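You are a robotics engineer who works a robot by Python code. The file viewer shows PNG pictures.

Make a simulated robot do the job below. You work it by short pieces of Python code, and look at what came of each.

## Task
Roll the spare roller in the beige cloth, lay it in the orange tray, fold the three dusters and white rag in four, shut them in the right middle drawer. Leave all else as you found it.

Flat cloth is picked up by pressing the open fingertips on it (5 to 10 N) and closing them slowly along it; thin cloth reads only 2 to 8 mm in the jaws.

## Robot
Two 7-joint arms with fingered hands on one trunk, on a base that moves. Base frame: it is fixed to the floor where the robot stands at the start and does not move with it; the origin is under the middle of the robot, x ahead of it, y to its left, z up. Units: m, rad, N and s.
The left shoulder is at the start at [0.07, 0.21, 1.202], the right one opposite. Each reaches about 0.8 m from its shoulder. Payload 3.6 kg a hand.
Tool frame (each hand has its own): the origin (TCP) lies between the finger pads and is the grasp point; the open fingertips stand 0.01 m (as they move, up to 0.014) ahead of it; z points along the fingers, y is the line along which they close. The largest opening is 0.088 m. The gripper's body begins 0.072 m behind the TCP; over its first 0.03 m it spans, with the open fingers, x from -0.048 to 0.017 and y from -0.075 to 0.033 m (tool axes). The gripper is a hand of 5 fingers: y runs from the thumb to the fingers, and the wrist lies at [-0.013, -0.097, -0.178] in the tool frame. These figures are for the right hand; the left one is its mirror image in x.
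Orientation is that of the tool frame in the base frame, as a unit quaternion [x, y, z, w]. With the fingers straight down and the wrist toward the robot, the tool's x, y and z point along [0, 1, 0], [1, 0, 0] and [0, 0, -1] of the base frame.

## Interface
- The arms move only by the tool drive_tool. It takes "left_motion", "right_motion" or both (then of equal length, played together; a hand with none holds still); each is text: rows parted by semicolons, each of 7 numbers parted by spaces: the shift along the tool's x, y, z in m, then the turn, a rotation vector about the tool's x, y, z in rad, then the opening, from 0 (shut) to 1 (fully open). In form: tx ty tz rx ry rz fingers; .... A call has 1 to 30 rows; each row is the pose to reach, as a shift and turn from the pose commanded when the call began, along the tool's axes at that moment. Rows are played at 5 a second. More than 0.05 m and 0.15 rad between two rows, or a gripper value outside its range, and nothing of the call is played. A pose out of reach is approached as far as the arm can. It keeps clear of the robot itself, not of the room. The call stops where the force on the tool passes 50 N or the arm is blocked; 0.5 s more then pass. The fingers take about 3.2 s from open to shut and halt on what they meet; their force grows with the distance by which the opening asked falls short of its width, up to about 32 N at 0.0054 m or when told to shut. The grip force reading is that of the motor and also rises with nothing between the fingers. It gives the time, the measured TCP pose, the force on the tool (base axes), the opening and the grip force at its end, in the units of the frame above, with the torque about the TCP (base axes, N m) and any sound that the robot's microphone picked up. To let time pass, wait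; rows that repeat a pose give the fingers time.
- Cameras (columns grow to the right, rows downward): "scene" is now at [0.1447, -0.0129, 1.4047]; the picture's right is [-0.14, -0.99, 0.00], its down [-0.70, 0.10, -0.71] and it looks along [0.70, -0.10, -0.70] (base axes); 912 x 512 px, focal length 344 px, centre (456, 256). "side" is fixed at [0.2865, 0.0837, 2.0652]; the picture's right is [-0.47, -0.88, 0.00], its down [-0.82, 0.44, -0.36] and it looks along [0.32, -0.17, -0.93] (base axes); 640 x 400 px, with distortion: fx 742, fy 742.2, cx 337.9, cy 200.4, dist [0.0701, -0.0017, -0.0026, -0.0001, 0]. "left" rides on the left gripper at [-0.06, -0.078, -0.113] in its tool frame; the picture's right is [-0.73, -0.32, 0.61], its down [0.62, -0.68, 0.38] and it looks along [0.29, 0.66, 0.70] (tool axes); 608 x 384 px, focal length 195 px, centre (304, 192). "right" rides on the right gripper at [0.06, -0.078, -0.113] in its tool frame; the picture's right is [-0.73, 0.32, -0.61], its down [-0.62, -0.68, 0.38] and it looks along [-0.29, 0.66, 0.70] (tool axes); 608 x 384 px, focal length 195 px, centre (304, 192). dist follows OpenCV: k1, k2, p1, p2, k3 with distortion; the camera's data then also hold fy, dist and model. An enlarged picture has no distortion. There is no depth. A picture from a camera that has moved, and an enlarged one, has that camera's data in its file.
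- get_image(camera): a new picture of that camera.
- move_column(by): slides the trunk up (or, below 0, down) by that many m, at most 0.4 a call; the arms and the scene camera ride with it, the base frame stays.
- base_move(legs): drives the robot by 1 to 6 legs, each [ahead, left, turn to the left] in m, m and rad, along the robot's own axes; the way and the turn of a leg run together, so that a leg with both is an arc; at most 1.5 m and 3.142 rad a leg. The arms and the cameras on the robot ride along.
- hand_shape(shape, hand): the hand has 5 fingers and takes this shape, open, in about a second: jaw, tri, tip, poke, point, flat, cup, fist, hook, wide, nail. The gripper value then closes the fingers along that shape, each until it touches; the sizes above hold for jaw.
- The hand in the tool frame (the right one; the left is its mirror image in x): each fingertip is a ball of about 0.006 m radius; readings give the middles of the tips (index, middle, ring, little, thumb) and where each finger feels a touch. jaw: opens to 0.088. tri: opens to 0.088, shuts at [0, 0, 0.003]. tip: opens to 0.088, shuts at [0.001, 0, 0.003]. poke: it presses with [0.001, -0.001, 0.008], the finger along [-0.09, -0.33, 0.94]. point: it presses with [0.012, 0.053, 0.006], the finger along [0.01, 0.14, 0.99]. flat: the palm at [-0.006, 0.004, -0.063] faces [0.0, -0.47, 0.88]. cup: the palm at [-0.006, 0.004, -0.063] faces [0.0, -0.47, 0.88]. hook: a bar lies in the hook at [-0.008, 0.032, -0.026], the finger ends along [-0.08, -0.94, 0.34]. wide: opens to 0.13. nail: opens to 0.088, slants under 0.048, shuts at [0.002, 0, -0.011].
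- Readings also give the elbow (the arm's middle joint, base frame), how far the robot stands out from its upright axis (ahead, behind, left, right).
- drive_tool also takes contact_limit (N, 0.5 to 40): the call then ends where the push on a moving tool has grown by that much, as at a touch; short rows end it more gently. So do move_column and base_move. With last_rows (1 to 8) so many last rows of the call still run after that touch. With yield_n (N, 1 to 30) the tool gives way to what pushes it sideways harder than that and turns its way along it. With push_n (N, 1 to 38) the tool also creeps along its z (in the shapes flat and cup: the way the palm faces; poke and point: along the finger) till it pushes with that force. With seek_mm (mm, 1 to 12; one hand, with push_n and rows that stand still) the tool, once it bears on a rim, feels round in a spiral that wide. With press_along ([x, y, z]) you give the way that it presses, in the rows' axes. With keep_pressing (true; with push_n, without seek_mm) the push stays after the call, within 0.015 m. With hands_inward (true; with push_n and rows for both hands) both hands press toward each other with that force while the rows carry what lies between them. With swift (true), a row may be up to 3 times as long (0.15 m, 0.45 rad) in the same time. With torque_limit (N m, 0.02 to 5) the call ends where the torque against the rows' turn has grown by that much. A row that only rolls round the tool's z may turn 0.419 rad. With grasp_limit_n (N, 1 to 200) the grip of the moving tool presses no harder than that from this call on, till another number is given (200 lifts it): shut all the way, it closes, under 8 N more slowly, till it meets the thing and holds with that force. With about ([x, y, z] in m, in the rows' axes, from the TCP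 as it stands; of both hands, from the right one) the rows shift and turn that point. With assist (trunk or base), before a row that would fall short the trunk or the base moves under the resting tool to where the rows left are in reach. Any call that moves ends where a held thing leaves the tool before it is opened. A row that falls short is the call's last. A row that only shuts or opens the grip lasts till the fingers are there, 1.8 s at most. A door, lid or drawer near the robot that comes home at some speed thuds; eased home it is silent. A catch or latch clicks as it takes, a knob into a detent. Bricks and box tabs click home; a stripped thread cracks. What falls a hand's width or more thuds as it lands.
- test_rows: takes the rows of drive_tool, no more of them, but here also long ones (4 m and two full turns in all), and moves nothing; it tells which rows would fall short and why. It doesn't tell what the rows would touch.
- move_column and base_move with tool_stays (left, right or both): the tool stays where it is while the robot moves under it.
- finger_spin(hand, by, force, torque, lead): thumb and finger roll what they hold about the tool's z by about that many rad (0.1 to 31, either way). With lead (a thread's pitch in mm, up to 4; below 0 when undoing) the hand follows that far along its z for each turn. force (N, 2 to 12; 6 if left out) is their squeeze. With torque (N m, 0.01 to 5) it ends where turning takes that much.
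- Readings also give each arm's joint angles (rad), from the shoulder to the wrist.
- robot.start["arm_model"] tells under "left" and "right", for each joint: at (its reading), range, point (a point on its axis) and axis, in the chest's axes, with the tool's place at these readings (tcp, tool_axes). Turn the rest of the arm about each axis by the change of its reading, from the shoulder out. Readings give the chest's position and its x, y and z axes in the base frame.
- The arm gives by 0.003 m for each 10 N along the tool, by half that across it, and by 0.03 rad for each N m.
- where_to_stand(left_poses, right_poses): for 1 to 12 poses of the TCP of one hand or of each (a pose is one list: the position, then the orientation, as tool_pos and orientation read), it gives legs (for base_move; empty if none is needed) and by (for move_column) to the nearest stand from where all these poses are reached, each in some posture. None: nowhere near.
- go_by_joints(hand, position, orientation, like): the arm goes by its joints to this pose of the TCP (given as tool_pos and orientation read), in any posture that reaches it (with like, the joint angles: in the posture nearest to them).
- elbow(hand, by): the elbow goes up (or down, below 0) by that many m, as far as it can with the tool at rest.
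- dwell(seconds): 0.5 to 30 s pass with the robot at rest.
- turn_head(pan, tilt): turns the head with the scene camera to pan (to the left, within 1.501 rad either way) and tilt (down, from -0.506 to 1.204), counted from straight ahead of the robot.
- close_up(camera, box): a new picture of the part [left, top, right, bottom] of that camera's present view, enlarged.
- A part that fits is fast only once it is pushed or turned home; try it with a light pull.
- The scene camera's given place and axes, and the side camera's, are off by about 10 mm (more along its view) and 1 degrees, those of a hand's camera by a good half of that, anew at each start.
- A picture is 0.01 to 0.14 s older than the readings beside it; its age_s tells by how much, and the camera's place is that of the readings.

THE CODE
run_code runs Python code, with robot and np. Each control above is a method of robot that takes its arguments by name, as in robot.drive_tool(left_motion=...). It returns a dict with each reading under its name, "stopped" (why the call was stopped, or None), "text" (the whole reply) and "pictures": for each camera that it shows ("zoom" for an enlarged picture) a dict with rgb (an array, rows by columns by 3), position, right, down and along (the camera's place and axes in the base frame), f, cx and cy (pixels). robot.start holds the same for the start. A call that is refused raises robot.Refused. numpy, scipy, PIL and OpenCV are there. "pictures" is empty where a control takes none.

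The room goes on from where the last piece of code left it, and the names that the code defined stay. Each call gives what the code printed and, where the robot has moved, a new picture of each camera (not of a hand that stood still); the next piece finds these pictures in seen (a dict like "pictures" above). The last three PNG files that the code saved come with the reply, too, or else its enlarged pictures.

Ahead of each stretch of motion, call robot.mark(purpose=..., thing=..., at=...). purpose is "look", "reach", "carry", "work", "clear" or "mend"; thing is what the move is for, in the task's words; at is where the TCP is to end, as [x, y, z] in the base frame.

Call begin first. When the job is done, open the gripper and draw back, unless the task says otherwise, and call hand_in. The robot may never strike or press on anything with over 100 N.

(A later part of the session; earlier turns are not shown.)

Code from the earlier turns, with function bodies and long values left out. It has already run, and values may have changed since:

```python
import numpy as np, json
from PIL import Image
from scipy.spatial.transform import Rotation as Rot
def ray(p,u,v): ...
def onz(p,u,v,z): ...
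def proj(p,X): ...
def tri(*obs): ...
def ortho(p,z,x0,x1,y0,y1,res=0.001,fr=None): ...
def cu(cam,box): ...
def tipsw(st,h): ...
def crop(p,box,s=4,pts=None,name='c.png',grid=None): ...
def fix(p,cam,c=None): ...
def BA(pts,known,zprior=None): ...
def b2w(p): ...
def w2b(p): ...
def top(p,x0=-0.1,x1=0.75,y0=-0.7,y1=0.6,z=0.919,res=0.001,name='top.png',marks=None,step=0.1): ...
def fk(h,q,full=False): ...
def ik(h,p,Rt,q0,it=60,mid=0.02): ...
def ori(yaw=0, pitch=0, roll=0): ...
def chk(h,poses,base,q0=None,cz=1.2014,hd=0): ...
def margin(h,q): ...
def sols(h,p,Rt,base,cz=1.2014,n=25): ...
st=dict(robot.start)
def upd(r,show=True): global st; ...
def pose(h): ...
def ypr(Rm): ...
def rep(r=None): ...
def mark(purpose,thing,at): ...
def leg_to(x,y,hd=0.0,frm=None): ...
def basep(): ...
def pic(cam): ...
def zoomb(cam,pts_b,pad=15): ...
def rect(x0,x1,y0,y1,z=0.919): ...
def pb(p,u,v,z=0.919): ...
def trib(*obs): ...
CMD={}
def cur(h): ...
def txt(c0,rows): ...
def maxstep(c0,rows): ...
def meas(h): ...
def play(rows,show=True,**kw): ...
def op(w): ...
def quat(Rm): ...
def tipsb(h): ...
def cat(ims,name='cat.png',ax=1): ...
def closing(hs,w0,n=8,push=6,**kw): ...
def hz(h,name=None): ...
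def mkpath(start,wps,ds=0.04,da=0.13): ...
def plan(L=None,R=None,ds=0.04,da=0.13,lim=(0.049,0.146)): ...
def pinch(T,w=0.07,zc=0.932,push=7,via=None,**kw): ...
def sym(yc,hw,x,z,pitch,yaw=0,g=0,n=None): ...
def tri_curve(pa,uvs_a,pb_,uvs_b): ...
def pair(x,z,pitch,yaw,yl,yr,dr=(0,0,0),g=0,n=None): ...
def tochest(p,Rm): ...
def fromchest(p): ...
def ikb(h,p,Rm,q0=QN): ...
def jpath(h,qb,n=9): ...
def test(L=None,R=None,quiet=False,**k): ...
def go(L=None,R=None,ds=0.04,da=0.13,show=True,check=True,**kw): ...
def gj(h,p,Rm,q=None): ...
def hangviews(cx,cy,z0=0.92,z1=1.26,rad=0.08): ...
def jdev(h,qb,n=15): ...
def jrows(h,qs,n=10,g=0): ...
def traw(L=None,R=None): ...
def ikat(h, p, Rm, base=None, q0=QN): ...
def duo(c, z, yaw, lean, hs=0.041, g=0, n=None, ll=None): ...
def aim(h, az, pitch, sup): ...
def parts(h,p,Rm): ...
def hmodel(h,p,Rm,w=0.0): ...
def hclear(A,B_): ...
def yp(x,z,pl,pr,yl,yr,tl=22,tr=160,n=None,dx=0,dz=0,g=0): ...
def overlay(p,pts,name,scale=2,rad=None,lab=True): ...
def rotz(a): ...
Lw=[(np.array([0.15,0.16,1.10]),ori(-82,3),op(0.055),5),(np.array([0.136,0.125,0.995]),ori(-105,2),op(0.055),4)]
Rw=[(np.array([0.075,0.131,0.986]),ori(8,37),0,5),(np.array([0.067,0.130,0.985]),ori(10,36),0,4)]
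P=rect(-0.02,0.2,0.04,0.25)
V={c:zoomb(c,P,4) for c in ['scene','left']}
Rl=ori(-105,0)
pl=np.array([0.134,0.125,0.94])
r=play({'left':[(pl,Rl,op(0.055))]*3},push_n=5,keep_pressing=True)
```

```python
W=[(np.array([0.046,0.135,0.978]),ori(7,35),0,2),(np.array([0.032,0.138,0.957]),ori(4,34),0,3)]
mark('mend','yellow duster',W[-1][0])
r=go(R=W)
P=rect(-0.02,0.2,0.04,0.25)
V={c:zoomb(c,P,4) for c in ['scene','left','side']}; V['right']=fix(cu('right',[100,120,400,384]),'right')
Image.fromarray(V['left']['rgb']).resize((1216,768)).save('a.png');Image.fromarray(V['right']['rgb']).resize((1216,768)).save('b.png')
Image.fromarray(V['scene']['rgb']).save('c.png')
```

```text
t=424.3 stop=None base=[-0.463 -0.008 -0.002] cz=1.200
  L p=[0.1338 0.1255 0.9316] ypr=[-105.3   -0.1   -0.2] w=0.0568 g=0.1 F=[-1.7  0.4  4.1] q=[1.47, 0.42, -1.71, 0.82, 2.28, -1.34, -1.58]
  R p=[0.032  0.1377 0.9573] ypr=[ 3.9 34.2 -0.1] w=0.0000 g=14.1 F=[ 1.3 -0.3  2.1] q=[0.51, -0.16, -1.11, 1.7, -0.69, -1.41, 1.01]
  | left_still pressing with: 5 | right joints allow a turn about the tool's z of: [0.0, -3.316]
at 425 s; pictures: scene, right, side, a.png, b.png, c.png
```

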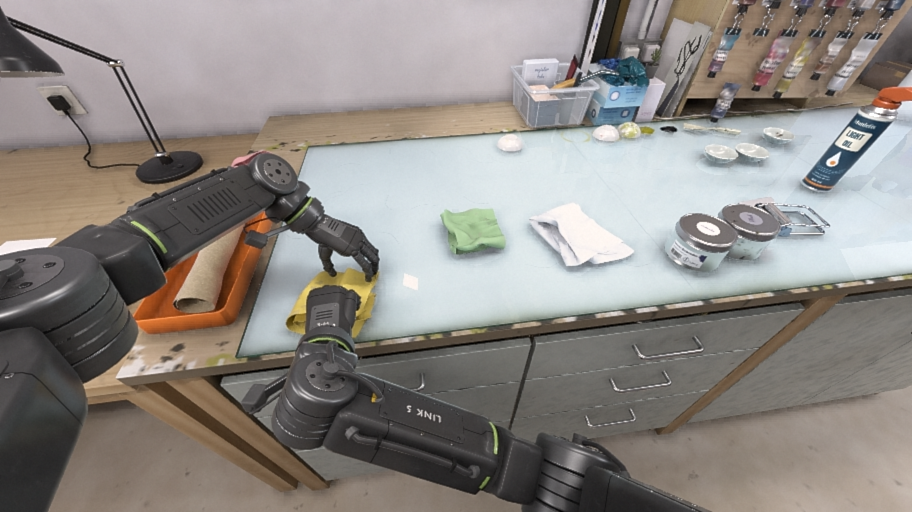

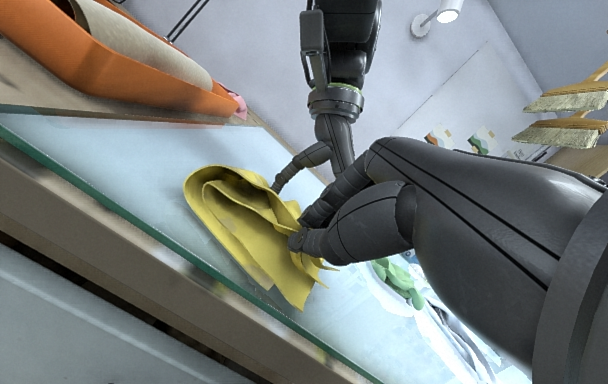

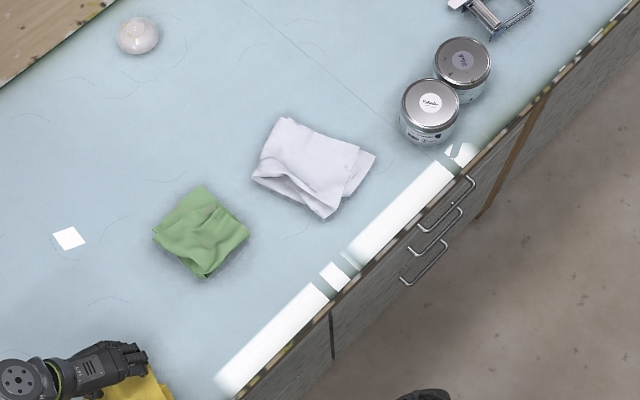

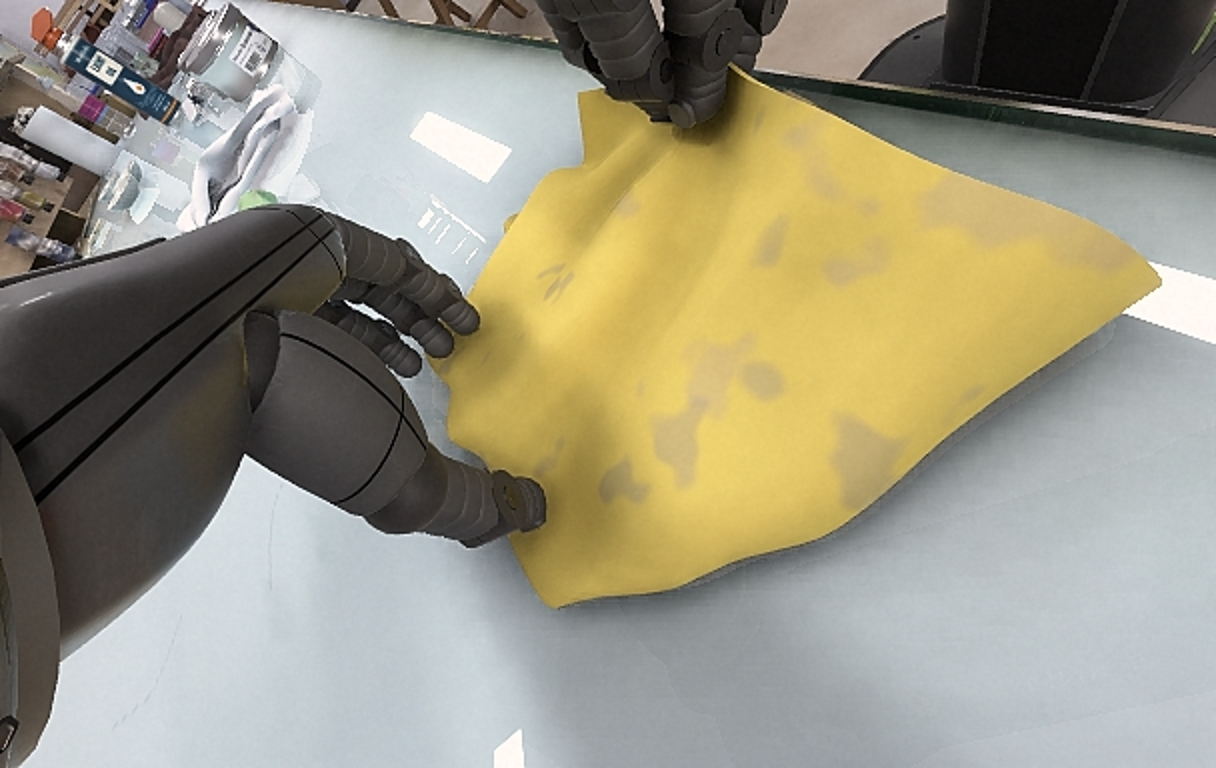

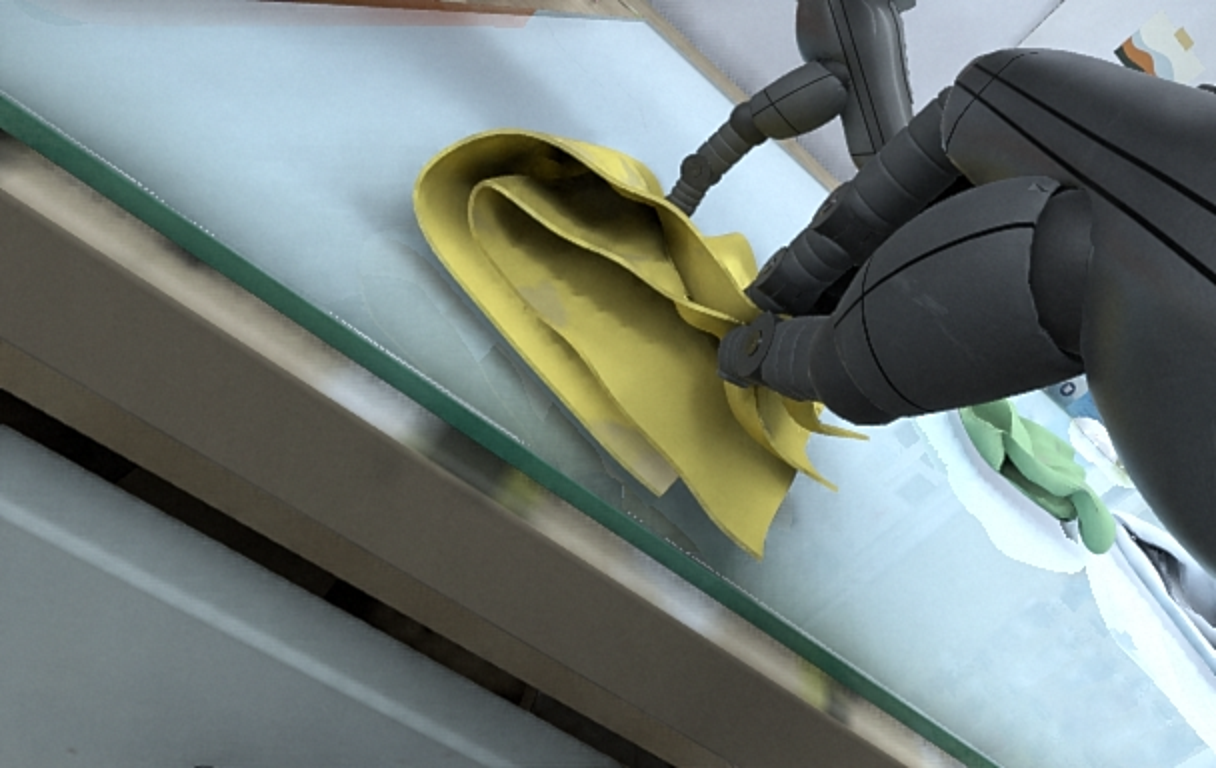

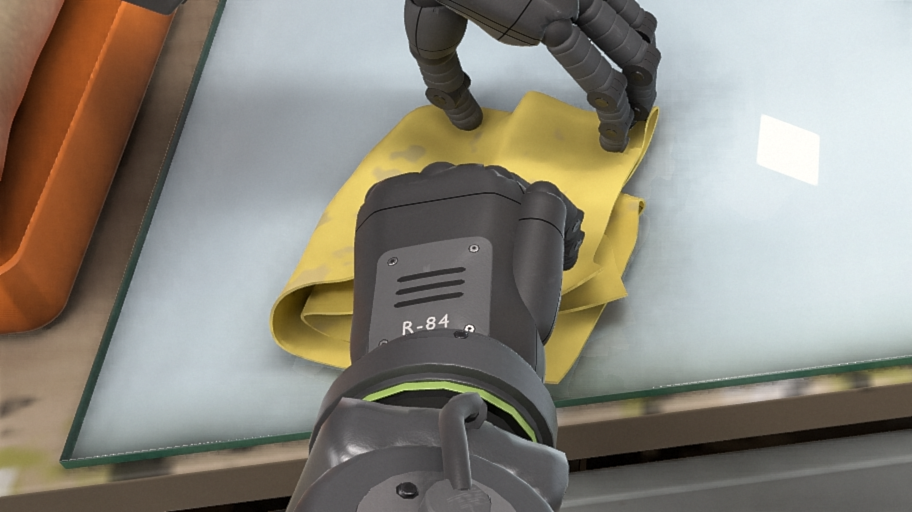

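```python
p0=np.array([0.033,0.138,0.950]); Ra=ori(5,34)
W=[(p0,Ra,0,1),(p0,Ra,op(0.024),1)]
W2=[(np.array([0.003,0.130,0.955]),ori(14,33),op(0.028),3),(np.array([-0.02,0.07,1.0]),ori(25,28),op(0.03),3),(np.array([0.0,-0.17,1.09]),ori(35,15),op(0.03))]
print(test(R=W+W2))
mark('clear','yellow duster',W2[-1][0])
r=go(R=W+[(p0,Ra,op(0.024),1)],show=False); print(st['right_width'])
r=go(R=W2)
P=rect(-0.02,0.2,0.04,0.25)
V={c:zoomb(c,P,4) for c in ['scene','left','right']}
Image.fromarray(V['left']['rgb']).resize((1216,768)).save('a.png');Image.fromarray(V['right']['rgb']).resize((1216,768)).save('b.png')
Image.fromarray(V['scene']['rgb']).save('c.png')
```

```text
15 rows: right hand would fall short: row 9, 10, 11, 12, 13, 14, 15 (row 9: the arm would meet the robot's body; short by 0.012 m and 0.017 rad; another posture of the arm reaches the last pose; with assist the robot looks for a place from which the rows are in reach)
False
0.0252
13 rows: right hand would fall short: row 7, 8, 9, 10, 11, 12, 13 (row 7: the arm would meet the robot's body; short by 0.008 m and 0.017 rad; another posture of the arm reaches the last pose; with assist the robot looks for a place from which the rows are in reach)
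Traceback (most recent call last):
  File "code210", line 7, in <module>
    r=go(R=W2)
  File "code97", line 9, in go
    if check and not test(L,R,quiet=True,ds=ds,da=da): raise RuntimeError('not in reach; nothing moved')
                                                       ^^^^^^^^^^^^^^^^^^^^^^^^^^^^^^^^^^^^^^^^^^^^^^^^^
RuntimeError: not in reach; nothing moved
at 426 s; pictures: scene, right, left, side
```

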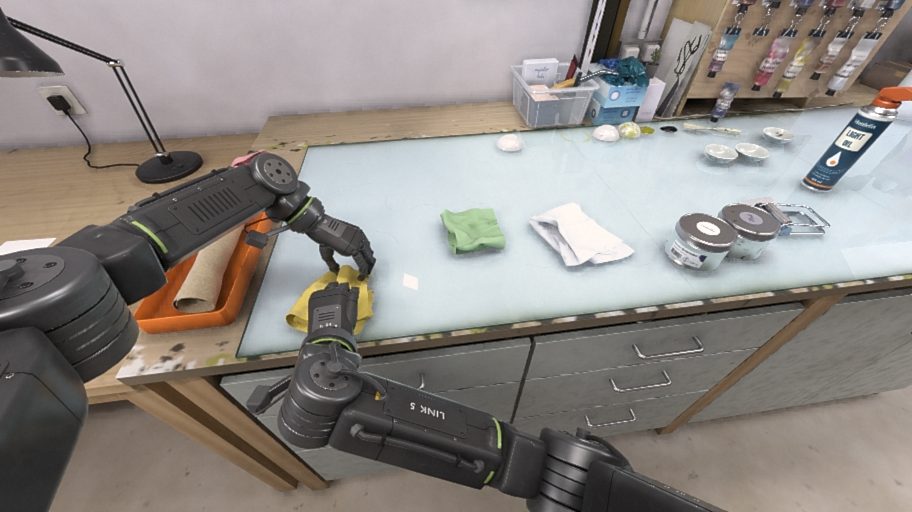

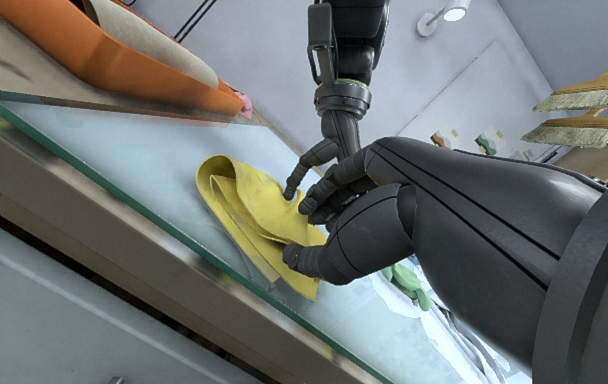

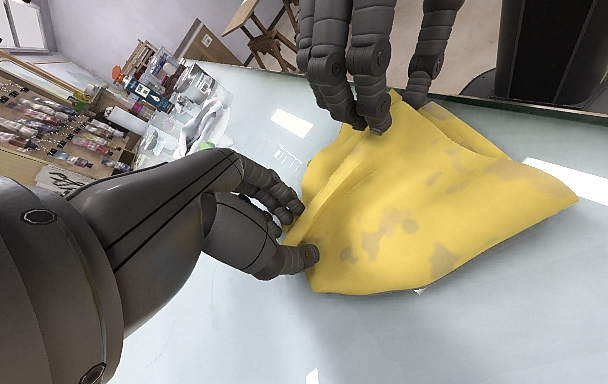

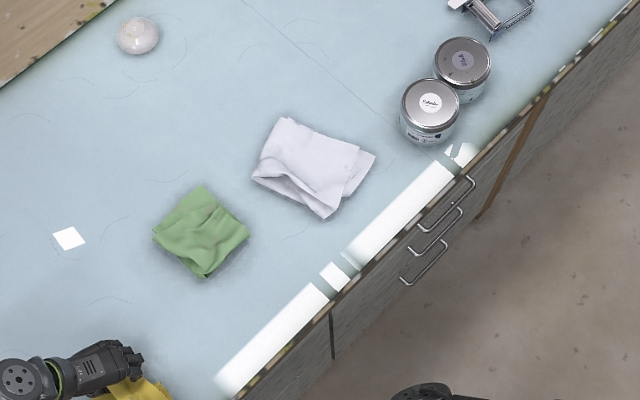

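```python
rep(r); print(tipsb('left').round(3)); print(CMD['left'][0],CMD['left'][2]); print(r['text'])
P=rect(-0.02,0.2,0.04,0.25)
V={c:zoomb(c,P,4) for c in ['scene','left','right']}
Image.fromarray(V['left']['rgb']).resize((1216,768)).save('a.png');Image.fromarray(V['right']['rgb']).resize((1216,768)).save('b.png')
Image.fromarray(V['scene']['rgb']).save('c.png')
```

```text
t=426.4 stop=None base=[-0.463 -0.008 -0.002] cz=1.199
  L p=[0.1342 0.1249 0.9312] ypr=[-105.3   -0.2   -0.1] w=0.0277 g=0.7 F=[-0.4 -0.9  6.2] q=[1.47, 0.42, -1.7, 0.82, 2.28, -1.34, -1.58]
  R p=[0.0327 0.1379 0.9503] ypr=[ 4.9 33.7 -0.1] w=0.0252 g=0.1 F=[-0.9  0.6  2.1] q=[0.52, -0.14, -1.13, 1.69, -0.65, -1.4, 1.03]
  | left_mean force: [0.29, -0.86, 4.95] | left_still pressing with: 5 | right_mean force: [-1.05, 0.3, 2.21] | right joints allow a turn about the tool's z of: [0.0, -3.316]
[[0.124 0.108 0.928]
 [0.138 0.106 0.928]
 [0.153 0.106 0.93 ]
 [0.165 0.099 0.942]
 [0.14  0.144 0.929]]
[0.134 0.125 0.94 ] 0.625
clock: 426.4
left_tool_pos: [0.5651, 0.3064, 0.9312]
left_orientation: [1.0, 0.017, -0.001, -0.002]
left_ft_force: [-0.1, -1.0, 6.2]
left_mean force: [0.29, -0.86, 4.95]
left_still pressing with: 5
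left_wrist_torque: [-0.06, 0.05, 0.01]
left_width: 0.0277
left_gripper_force: 0.7
left_shape: jaw
left_fingertips: [[-0.0052, 0.0192, 0.003], [0.0085, 0.0176, 0.0036], [0.0227, 0.0133, 0.001], [0.0362, 0.0173, -0.0107], [0.0006, -0.0197, 0.0019]]
left_joint angles: [1.468, 0.417, -1.705, 0.815, 2.279, -1.337, -1.581]
left_elbow: [0.285, 0.401, 1.165]
right_tool_pos: [0.4643, 0.2887, 0.9503]
right_orientation: [0.534, 0.794, 0.24, 0.162]
right_ft_force: [-1.0, 0.3, 2.1]
right_mean force: [-1.05, 0.3, 2.21]
right_wrist_torque: [-0.2, 0.16, -0.11]
right_width: 0.0252
right_gripper_force: 0.1
right_shape: jaw
right_fingertips: [[0.0055, 0.0182, 0.0034], [-0.009, 0.0181, 0.0027], [-0.0228, 0.0176, -0.0004], [-0.0355, 0.0194, -0.0101], [-0.0007, -0.0191, 0.002]]
right_joint angles: [0.524, -0.138, -1.126, 1.693, -0.651, -1.405, 1.03]
right_elbow: [0.294, -0.067, 0.945]
right joints allow a turn about the tool's z of: [0.0, -3.316]
trunk travel left (down, up): [-0.735, 0.205]
robot x, y, heading: [0.0331, 0.0031, 0.301]
stands out: [0.68, 0.27, 0.38, 0.27]
chest position: [0.034, 0.0024, 1.1991]
chest axes: [[0.9555, 0.2949, -0.0023], [-0.2949, 0.9555, -0.0008], [0.002, 0.0015, 1.0]]
head pan, tilt: [-0.136, 0.778]
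at 426 s; pictures: a.png, b.png, c.png
```

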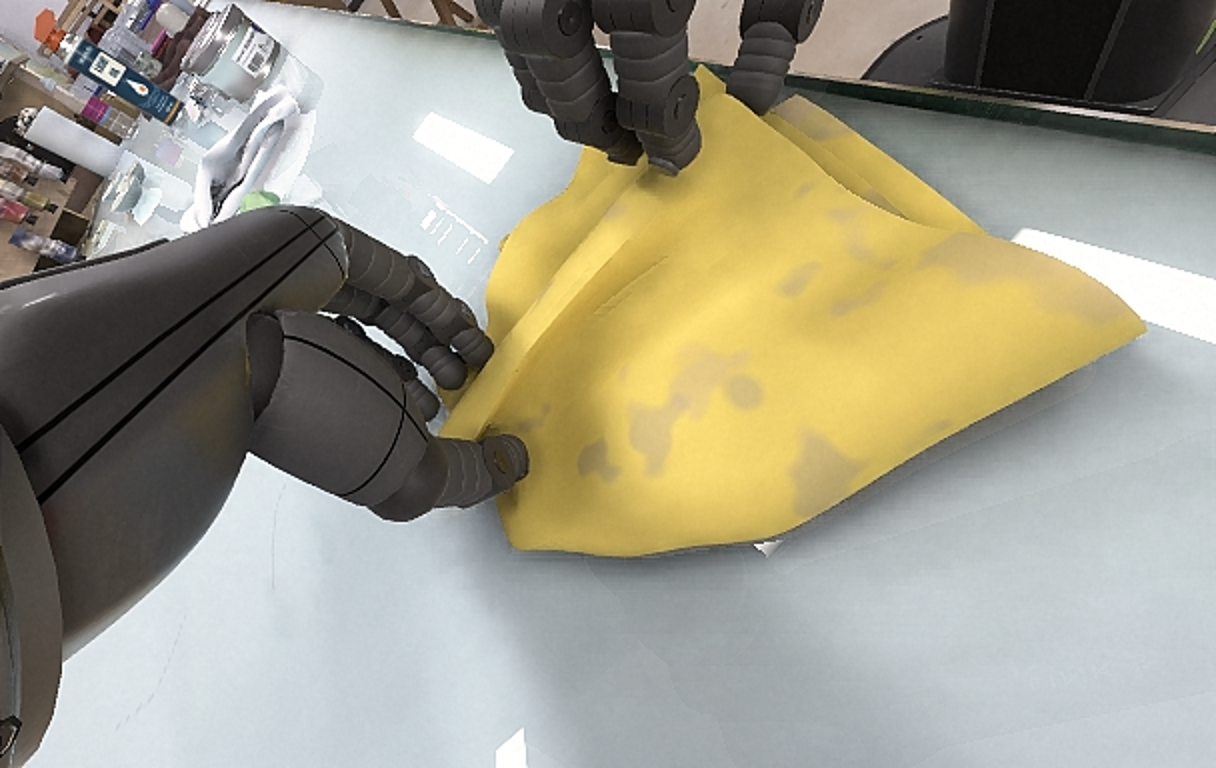

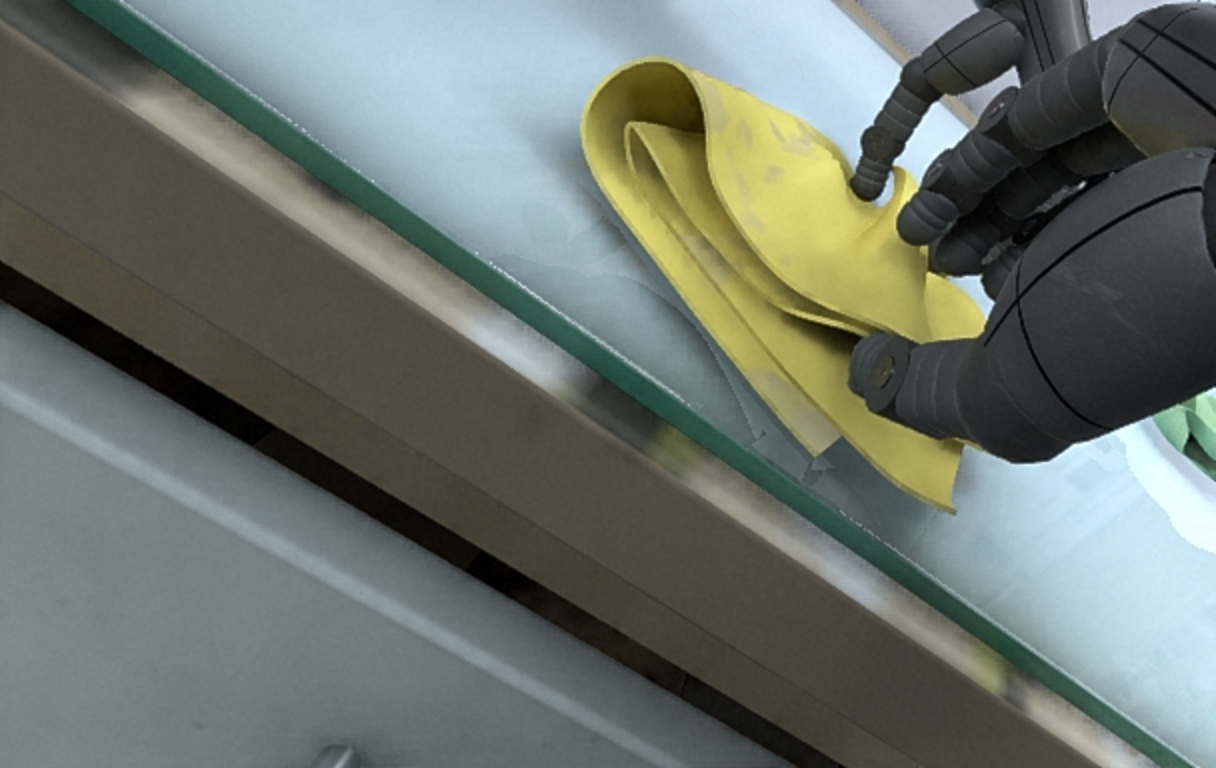

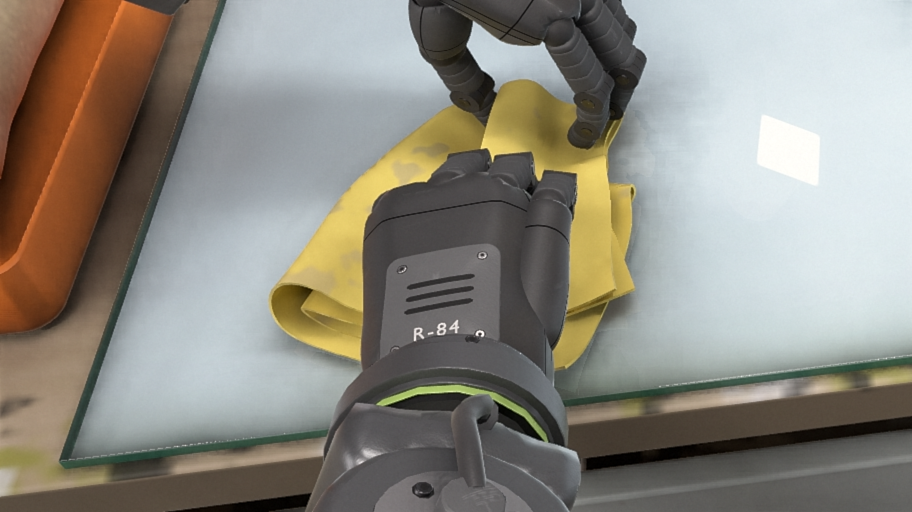

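```python
g=op(0.024)
cands={
'a':[(np.array([0.012,0.125,0.962]),ori(16,30),g,2),(np.array([0.02,0.05,1.02]),ori(35,15),g),(np.array([0.06,-0.17,1.09]),ori(50,5),g)],
'b':[(np.array([0.012,0.125,0.962]),ori(16,28),g,2),(np.array([0.03,0.04,1.03]),ori(30,10),g),(np.array([0.12,-0.17,1.09]),ori(35,10),g)],
'c':[(np.array([0.012,0.125,0.962]),ori(20,28),g,2),(np.array([0.03,0.03,1.02]),ori(50,25),g),(np.array([0.12,-0.17,1.09]),ori(50,15),g)]}
for k,W in cands.items(): print(k,test(R=W,quiet=True), min(hclear(hmodel('left',*pose('left'),0.03),hmodel('right',w_[0],w_[1],0.03)) for w_ in plan(R=W)['right']).round(3))
```

```text
a True 0.06
12 rows: right hand would fall short: row 4, 5, 6, 7, 8, 9, 10, 11, 12 (row 4: the arm would meet the robot's body; short by 0.022 m and 0.105 rad; another posture of the arm reaches the last pose; with assist the robot looks for a place from which the rows are in reach)
b False 0.057
c True 0.058
at 426 s; pictures: scene, side
```

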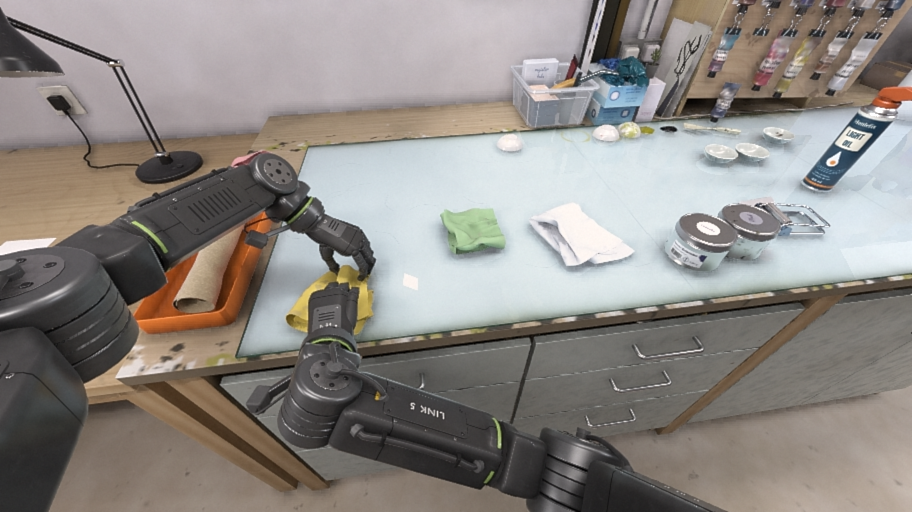

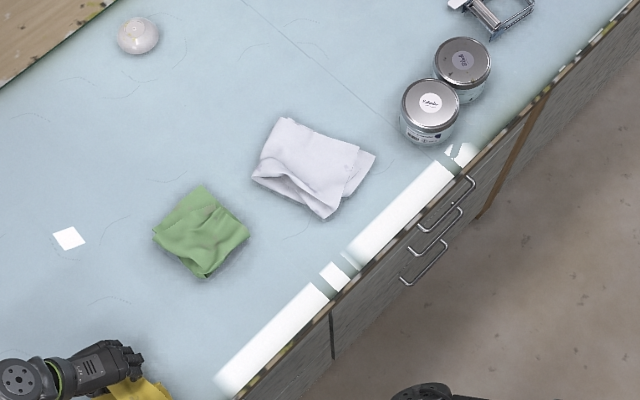

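```python
W=cands['a']; mark('clear','yellow duster',W[-1][0])
r=go(R=W,show=False)
p,Rl=pose('left'); mark('work','yellow duster',p)
r=play({'left':[(p,ori(-105,0),op(0.066))]*2},push_n=3)
P=rect(-0.02,0.2,0.04,0.25)
V={c:zoomb(c,P,4) for c in ['scene','left','right']}
top(V['scene'],-0.05,0.25,0.0,0.3,z=0.928,res=0.0004,name='a.png',step=0.05,marks=tipsb('left'));Image.fromarray(V['right']['rgb']).resize((1216,768)).save('b.png')
Image.fromarray(V['scene']['rgb']).save('c.png')
```

```text
t=431.2 stop=None base=[-0.462 -0.009 -0.002] cz=1.199
  L p=[0.1338 0.1234 0.9308] ypr=[-104.9    0.3   -0.1] w=0.0703 g=7.6 F=[0.6 0.3 1.8] q=[1.46, 0.43, -1.7, 0.83, 2.28, -1.33, -1.57]
  R p=[ 0.0613 -0.1701  1.0882] ypr=[50.1  5.5  0.2] w=0.0252 g=0.0 F=[-1.2 -0.2  0.9] q=[1.26, 0.95, -0.99, 1.89, 1.5, -1.2, -0.0]
  | left joints allow a turn about the tool's z of: [0.0, -1.047]
at 432 s; pictures: scene, right, side, a.png, b.png, c.png
```

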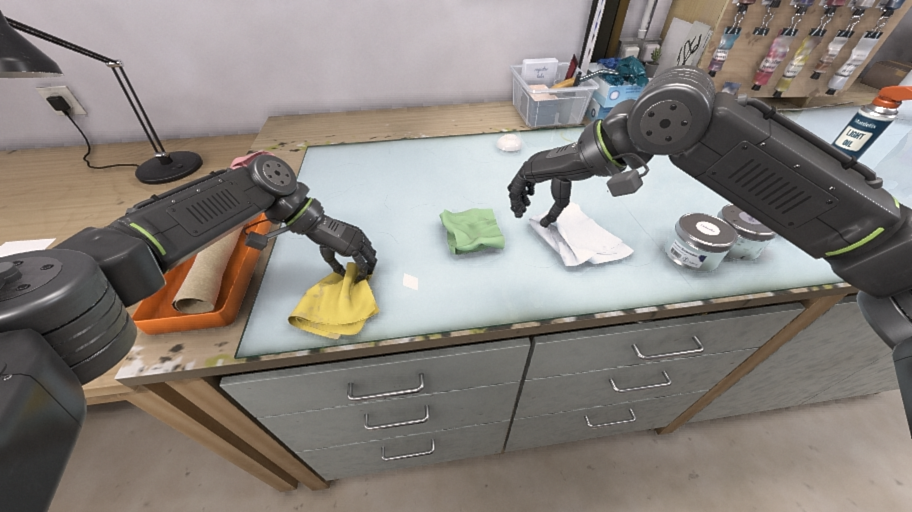

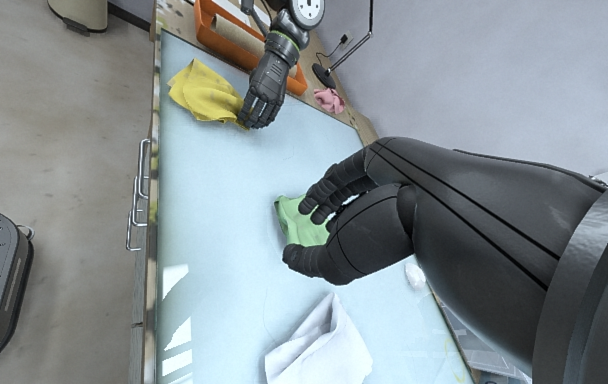

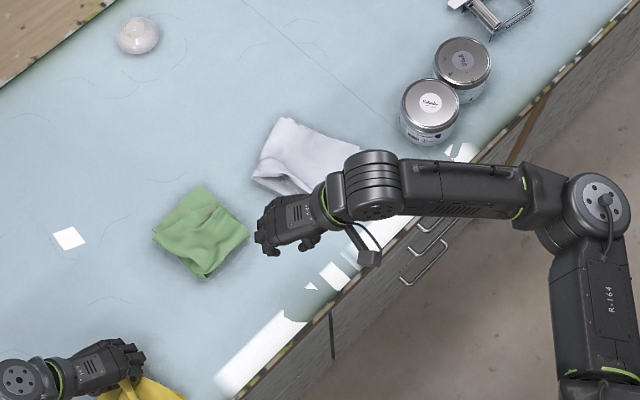

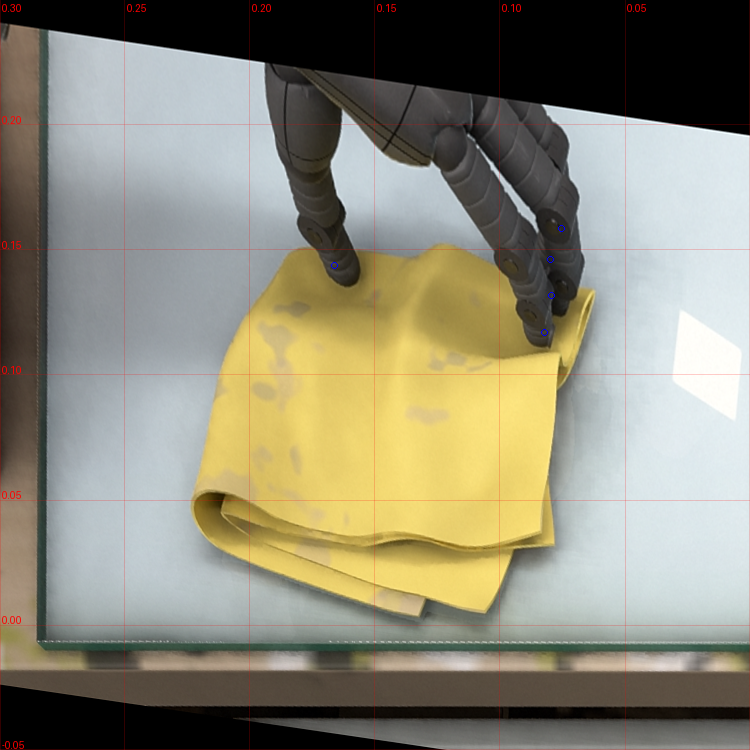

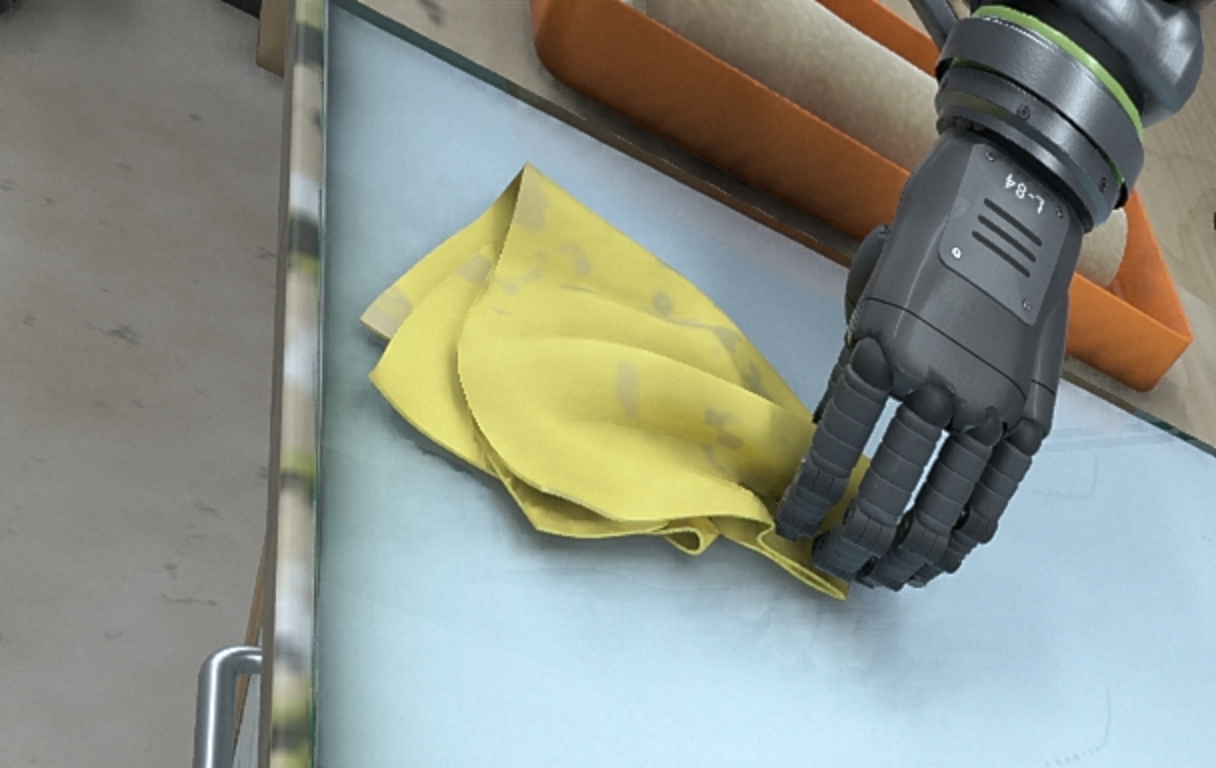

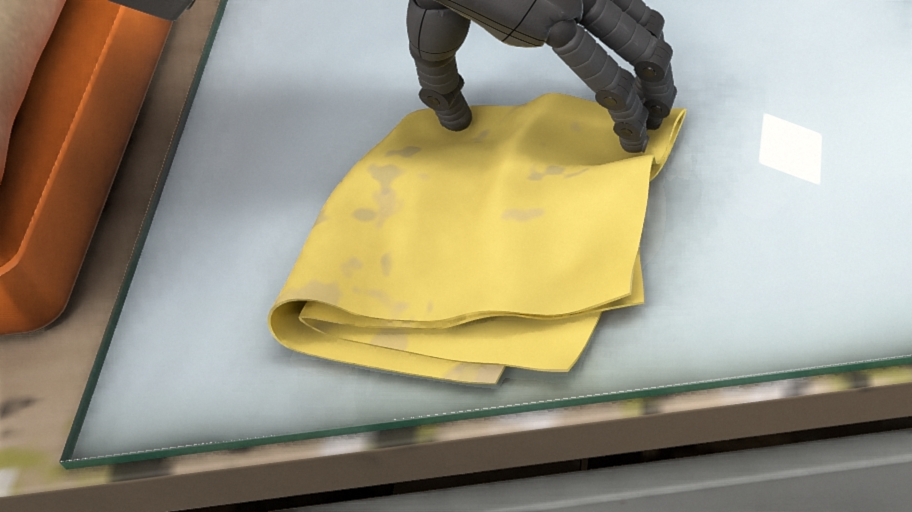

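```python
z0=pose('left')[0][2]; g=op(0.066)
W=[(np.array([0.132,0.05,z0]),ori(-98,0),g,4),(np.array([0.116,-0.015,z0]),ori(-93,0),g,4),(np.array([0.088,-0.035,z0]),ori(-92,0),g,3)]
print(min(hclear(hmodel('left',w_[0],w_[1],0.07),hmodel('right',*pose('right'),0.03)) for w_ in W))
mark('carry','yellow duster',W[-1][0])
r=go(L=W,push_n=3)
P=rect(-0.05,0.15,-0.13,0.06)
V={c:zoomb(c,P,4) for c in ['scene','side','right']}
top(V['scene'],-0.08,0.22,-0.18,0.12,z=0.928,res=0.0004,name='a.png',step=0.05,marks=tipsb('left'));Image.fromarray(V['right']['rgb']).resize((1216,768)).save('b.png')
Image.fromarray(V['scene']['rgb']).save('c.png')
```

```text
0.10039846180499726
t=434.9 stop=None base=[-0.463 -0.01  -0.002] cz=1.199
  L p=[ 0.0882 -0.0345  0.9313] ypr=[-92.2  -0.2   0.3] w=0.0199 g=0.5 F=[ 0.8 -0.4  3.8] q=[1.49, 0.32, -1.73, 1.22, 2.07, -0.91, -0.92]
  R p=[ 0.0614 -0.1701  1.0874] ypr=[50.1  5.5  0.2] w=0.0252 g=0.0 F=[-0.8  0.1  0.7] q=[1.26, 0.95, -0.99, 1.89, 1.5, -1.2, -0.0]
  | left joints allow a turn about the tool's z of: [0.524, -0.524]
at 435 s; pictures: scene, left, side, a.png, b.png, c.png
```

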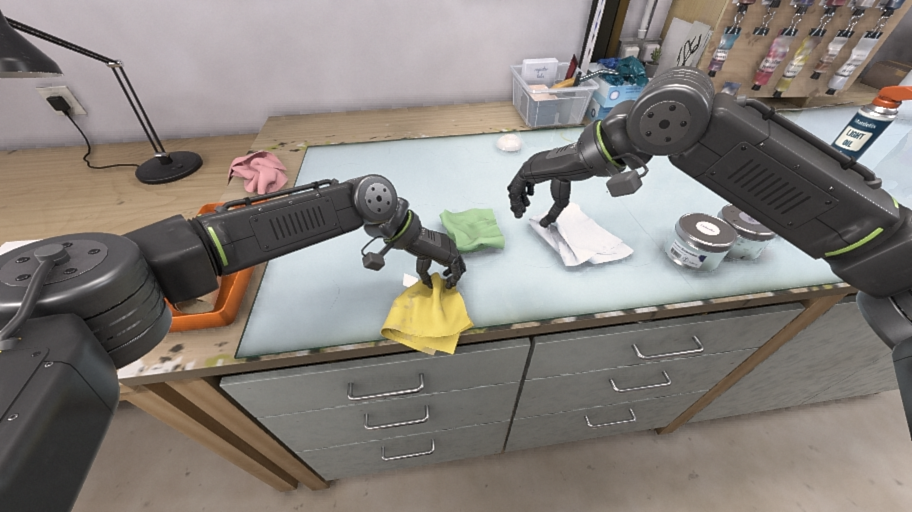

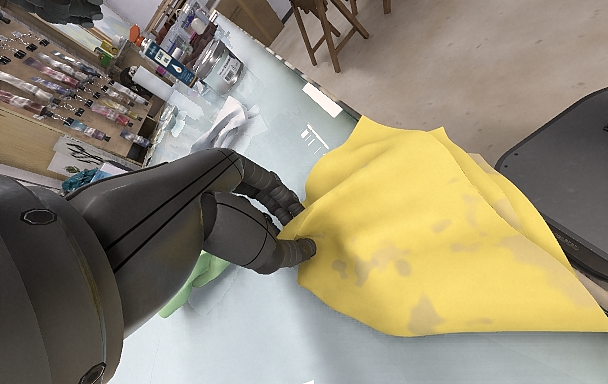

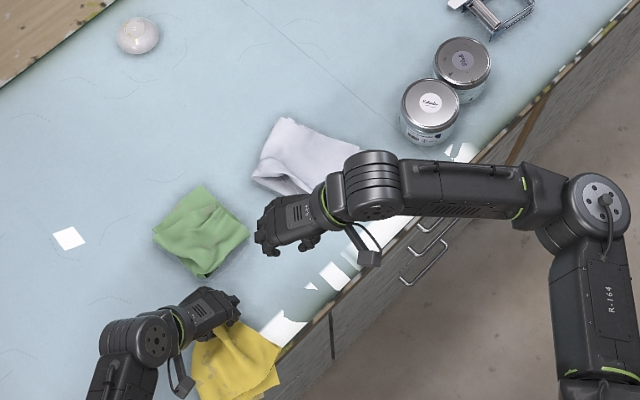

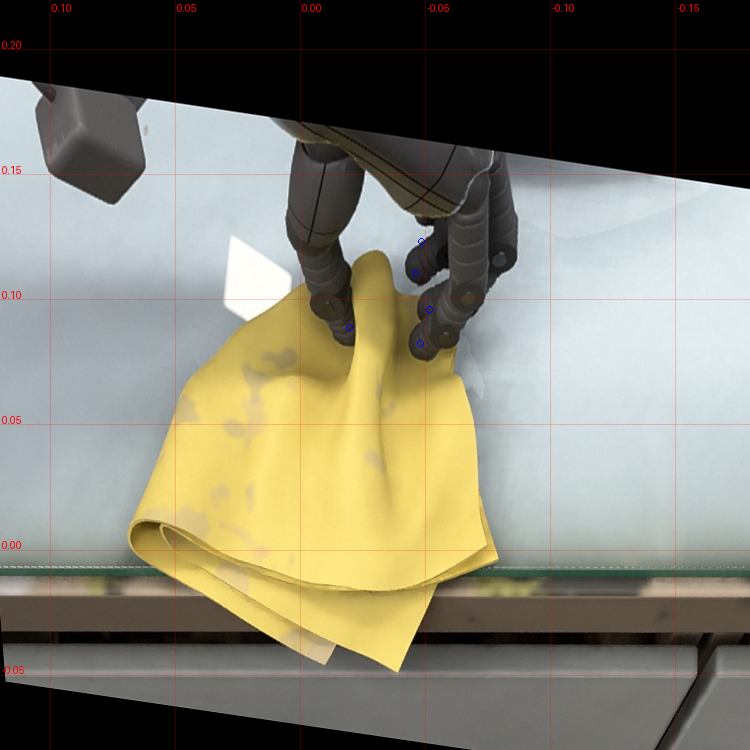

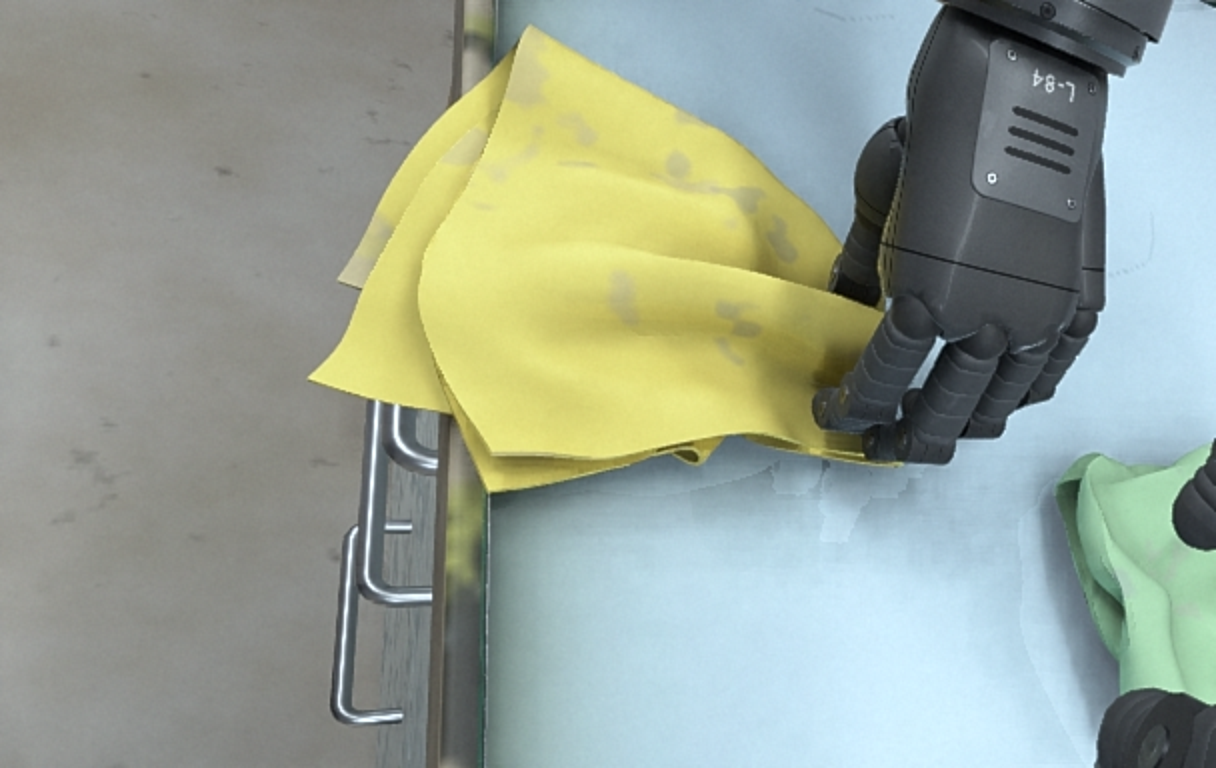

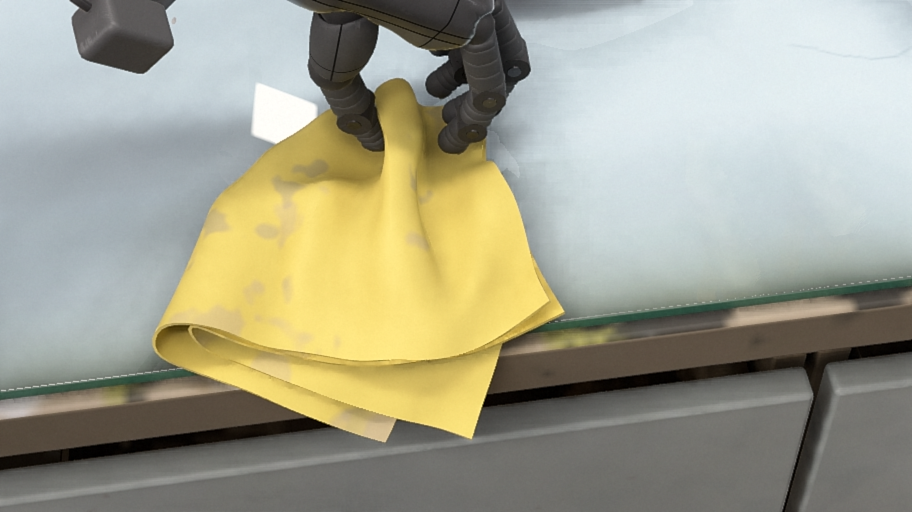

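```python
p,Rl=pose('left'); Rl=ori(-90,0); mark('work','yellow duster',p)
r=play({'left':[(p,Rl,op(0.07))]*2},push_n=2.5,show=False); print(st['left_width'])
p,_=pose('left')
W=[(p+[0,0,0.035],Rl,op(0.07),2),(np.array([0.08,0.06,1.07]),ori(-65,3),op(0.05)),(np.array([0.07,0.13,1.13]),ori(-35,8),op(0.035))]
mark('clear','yellow duster',W[-1][0])
r=go(L=W)
P=rect(-0.05,0.15,-0.13,0.08)
V={c:zoomb(c,P,4) for c in ['scene','side','right']}
top(V['scene'],-0.08,0.22,-0.18,0.12,z=0.928,res=0.0004,name='a.png',step=0.05);Image.fromarray(V['right']['rgb']).resize((1216,768)).save('b.png')
Image.fromarray(V['scene']['rgb']).save('c.png')
```

```text
0.0706
t=439.0 stop=None base=[-0.463 -0.009 -0.002] cz=1.198
  L p=[0.0705 0.1308 1.1299] ypr=[-34.7   7.9  -0.4] w=0.0361 g=0.0 F=[ 0.4 -0.2 -0.7] q=[2.12, 0.94, -1.94, 1.95, 1.56, -0.8, 0.49]
  R p=[ 0.0616 -0.1693  1.0879] ypr=[50.1  5.5  0.2] w=0.0252 g=0.2 F=[-0.8 -0.7  0.3] q=[1.27, 0.95, -1.0, 1.88, 1.51, -1.2, -0.0]
  | left joints allow a turn about the tool's z of: [1.396, -2.094]
at 439 s; pictures: scene, left, side, a.png, b.png, c.png
```

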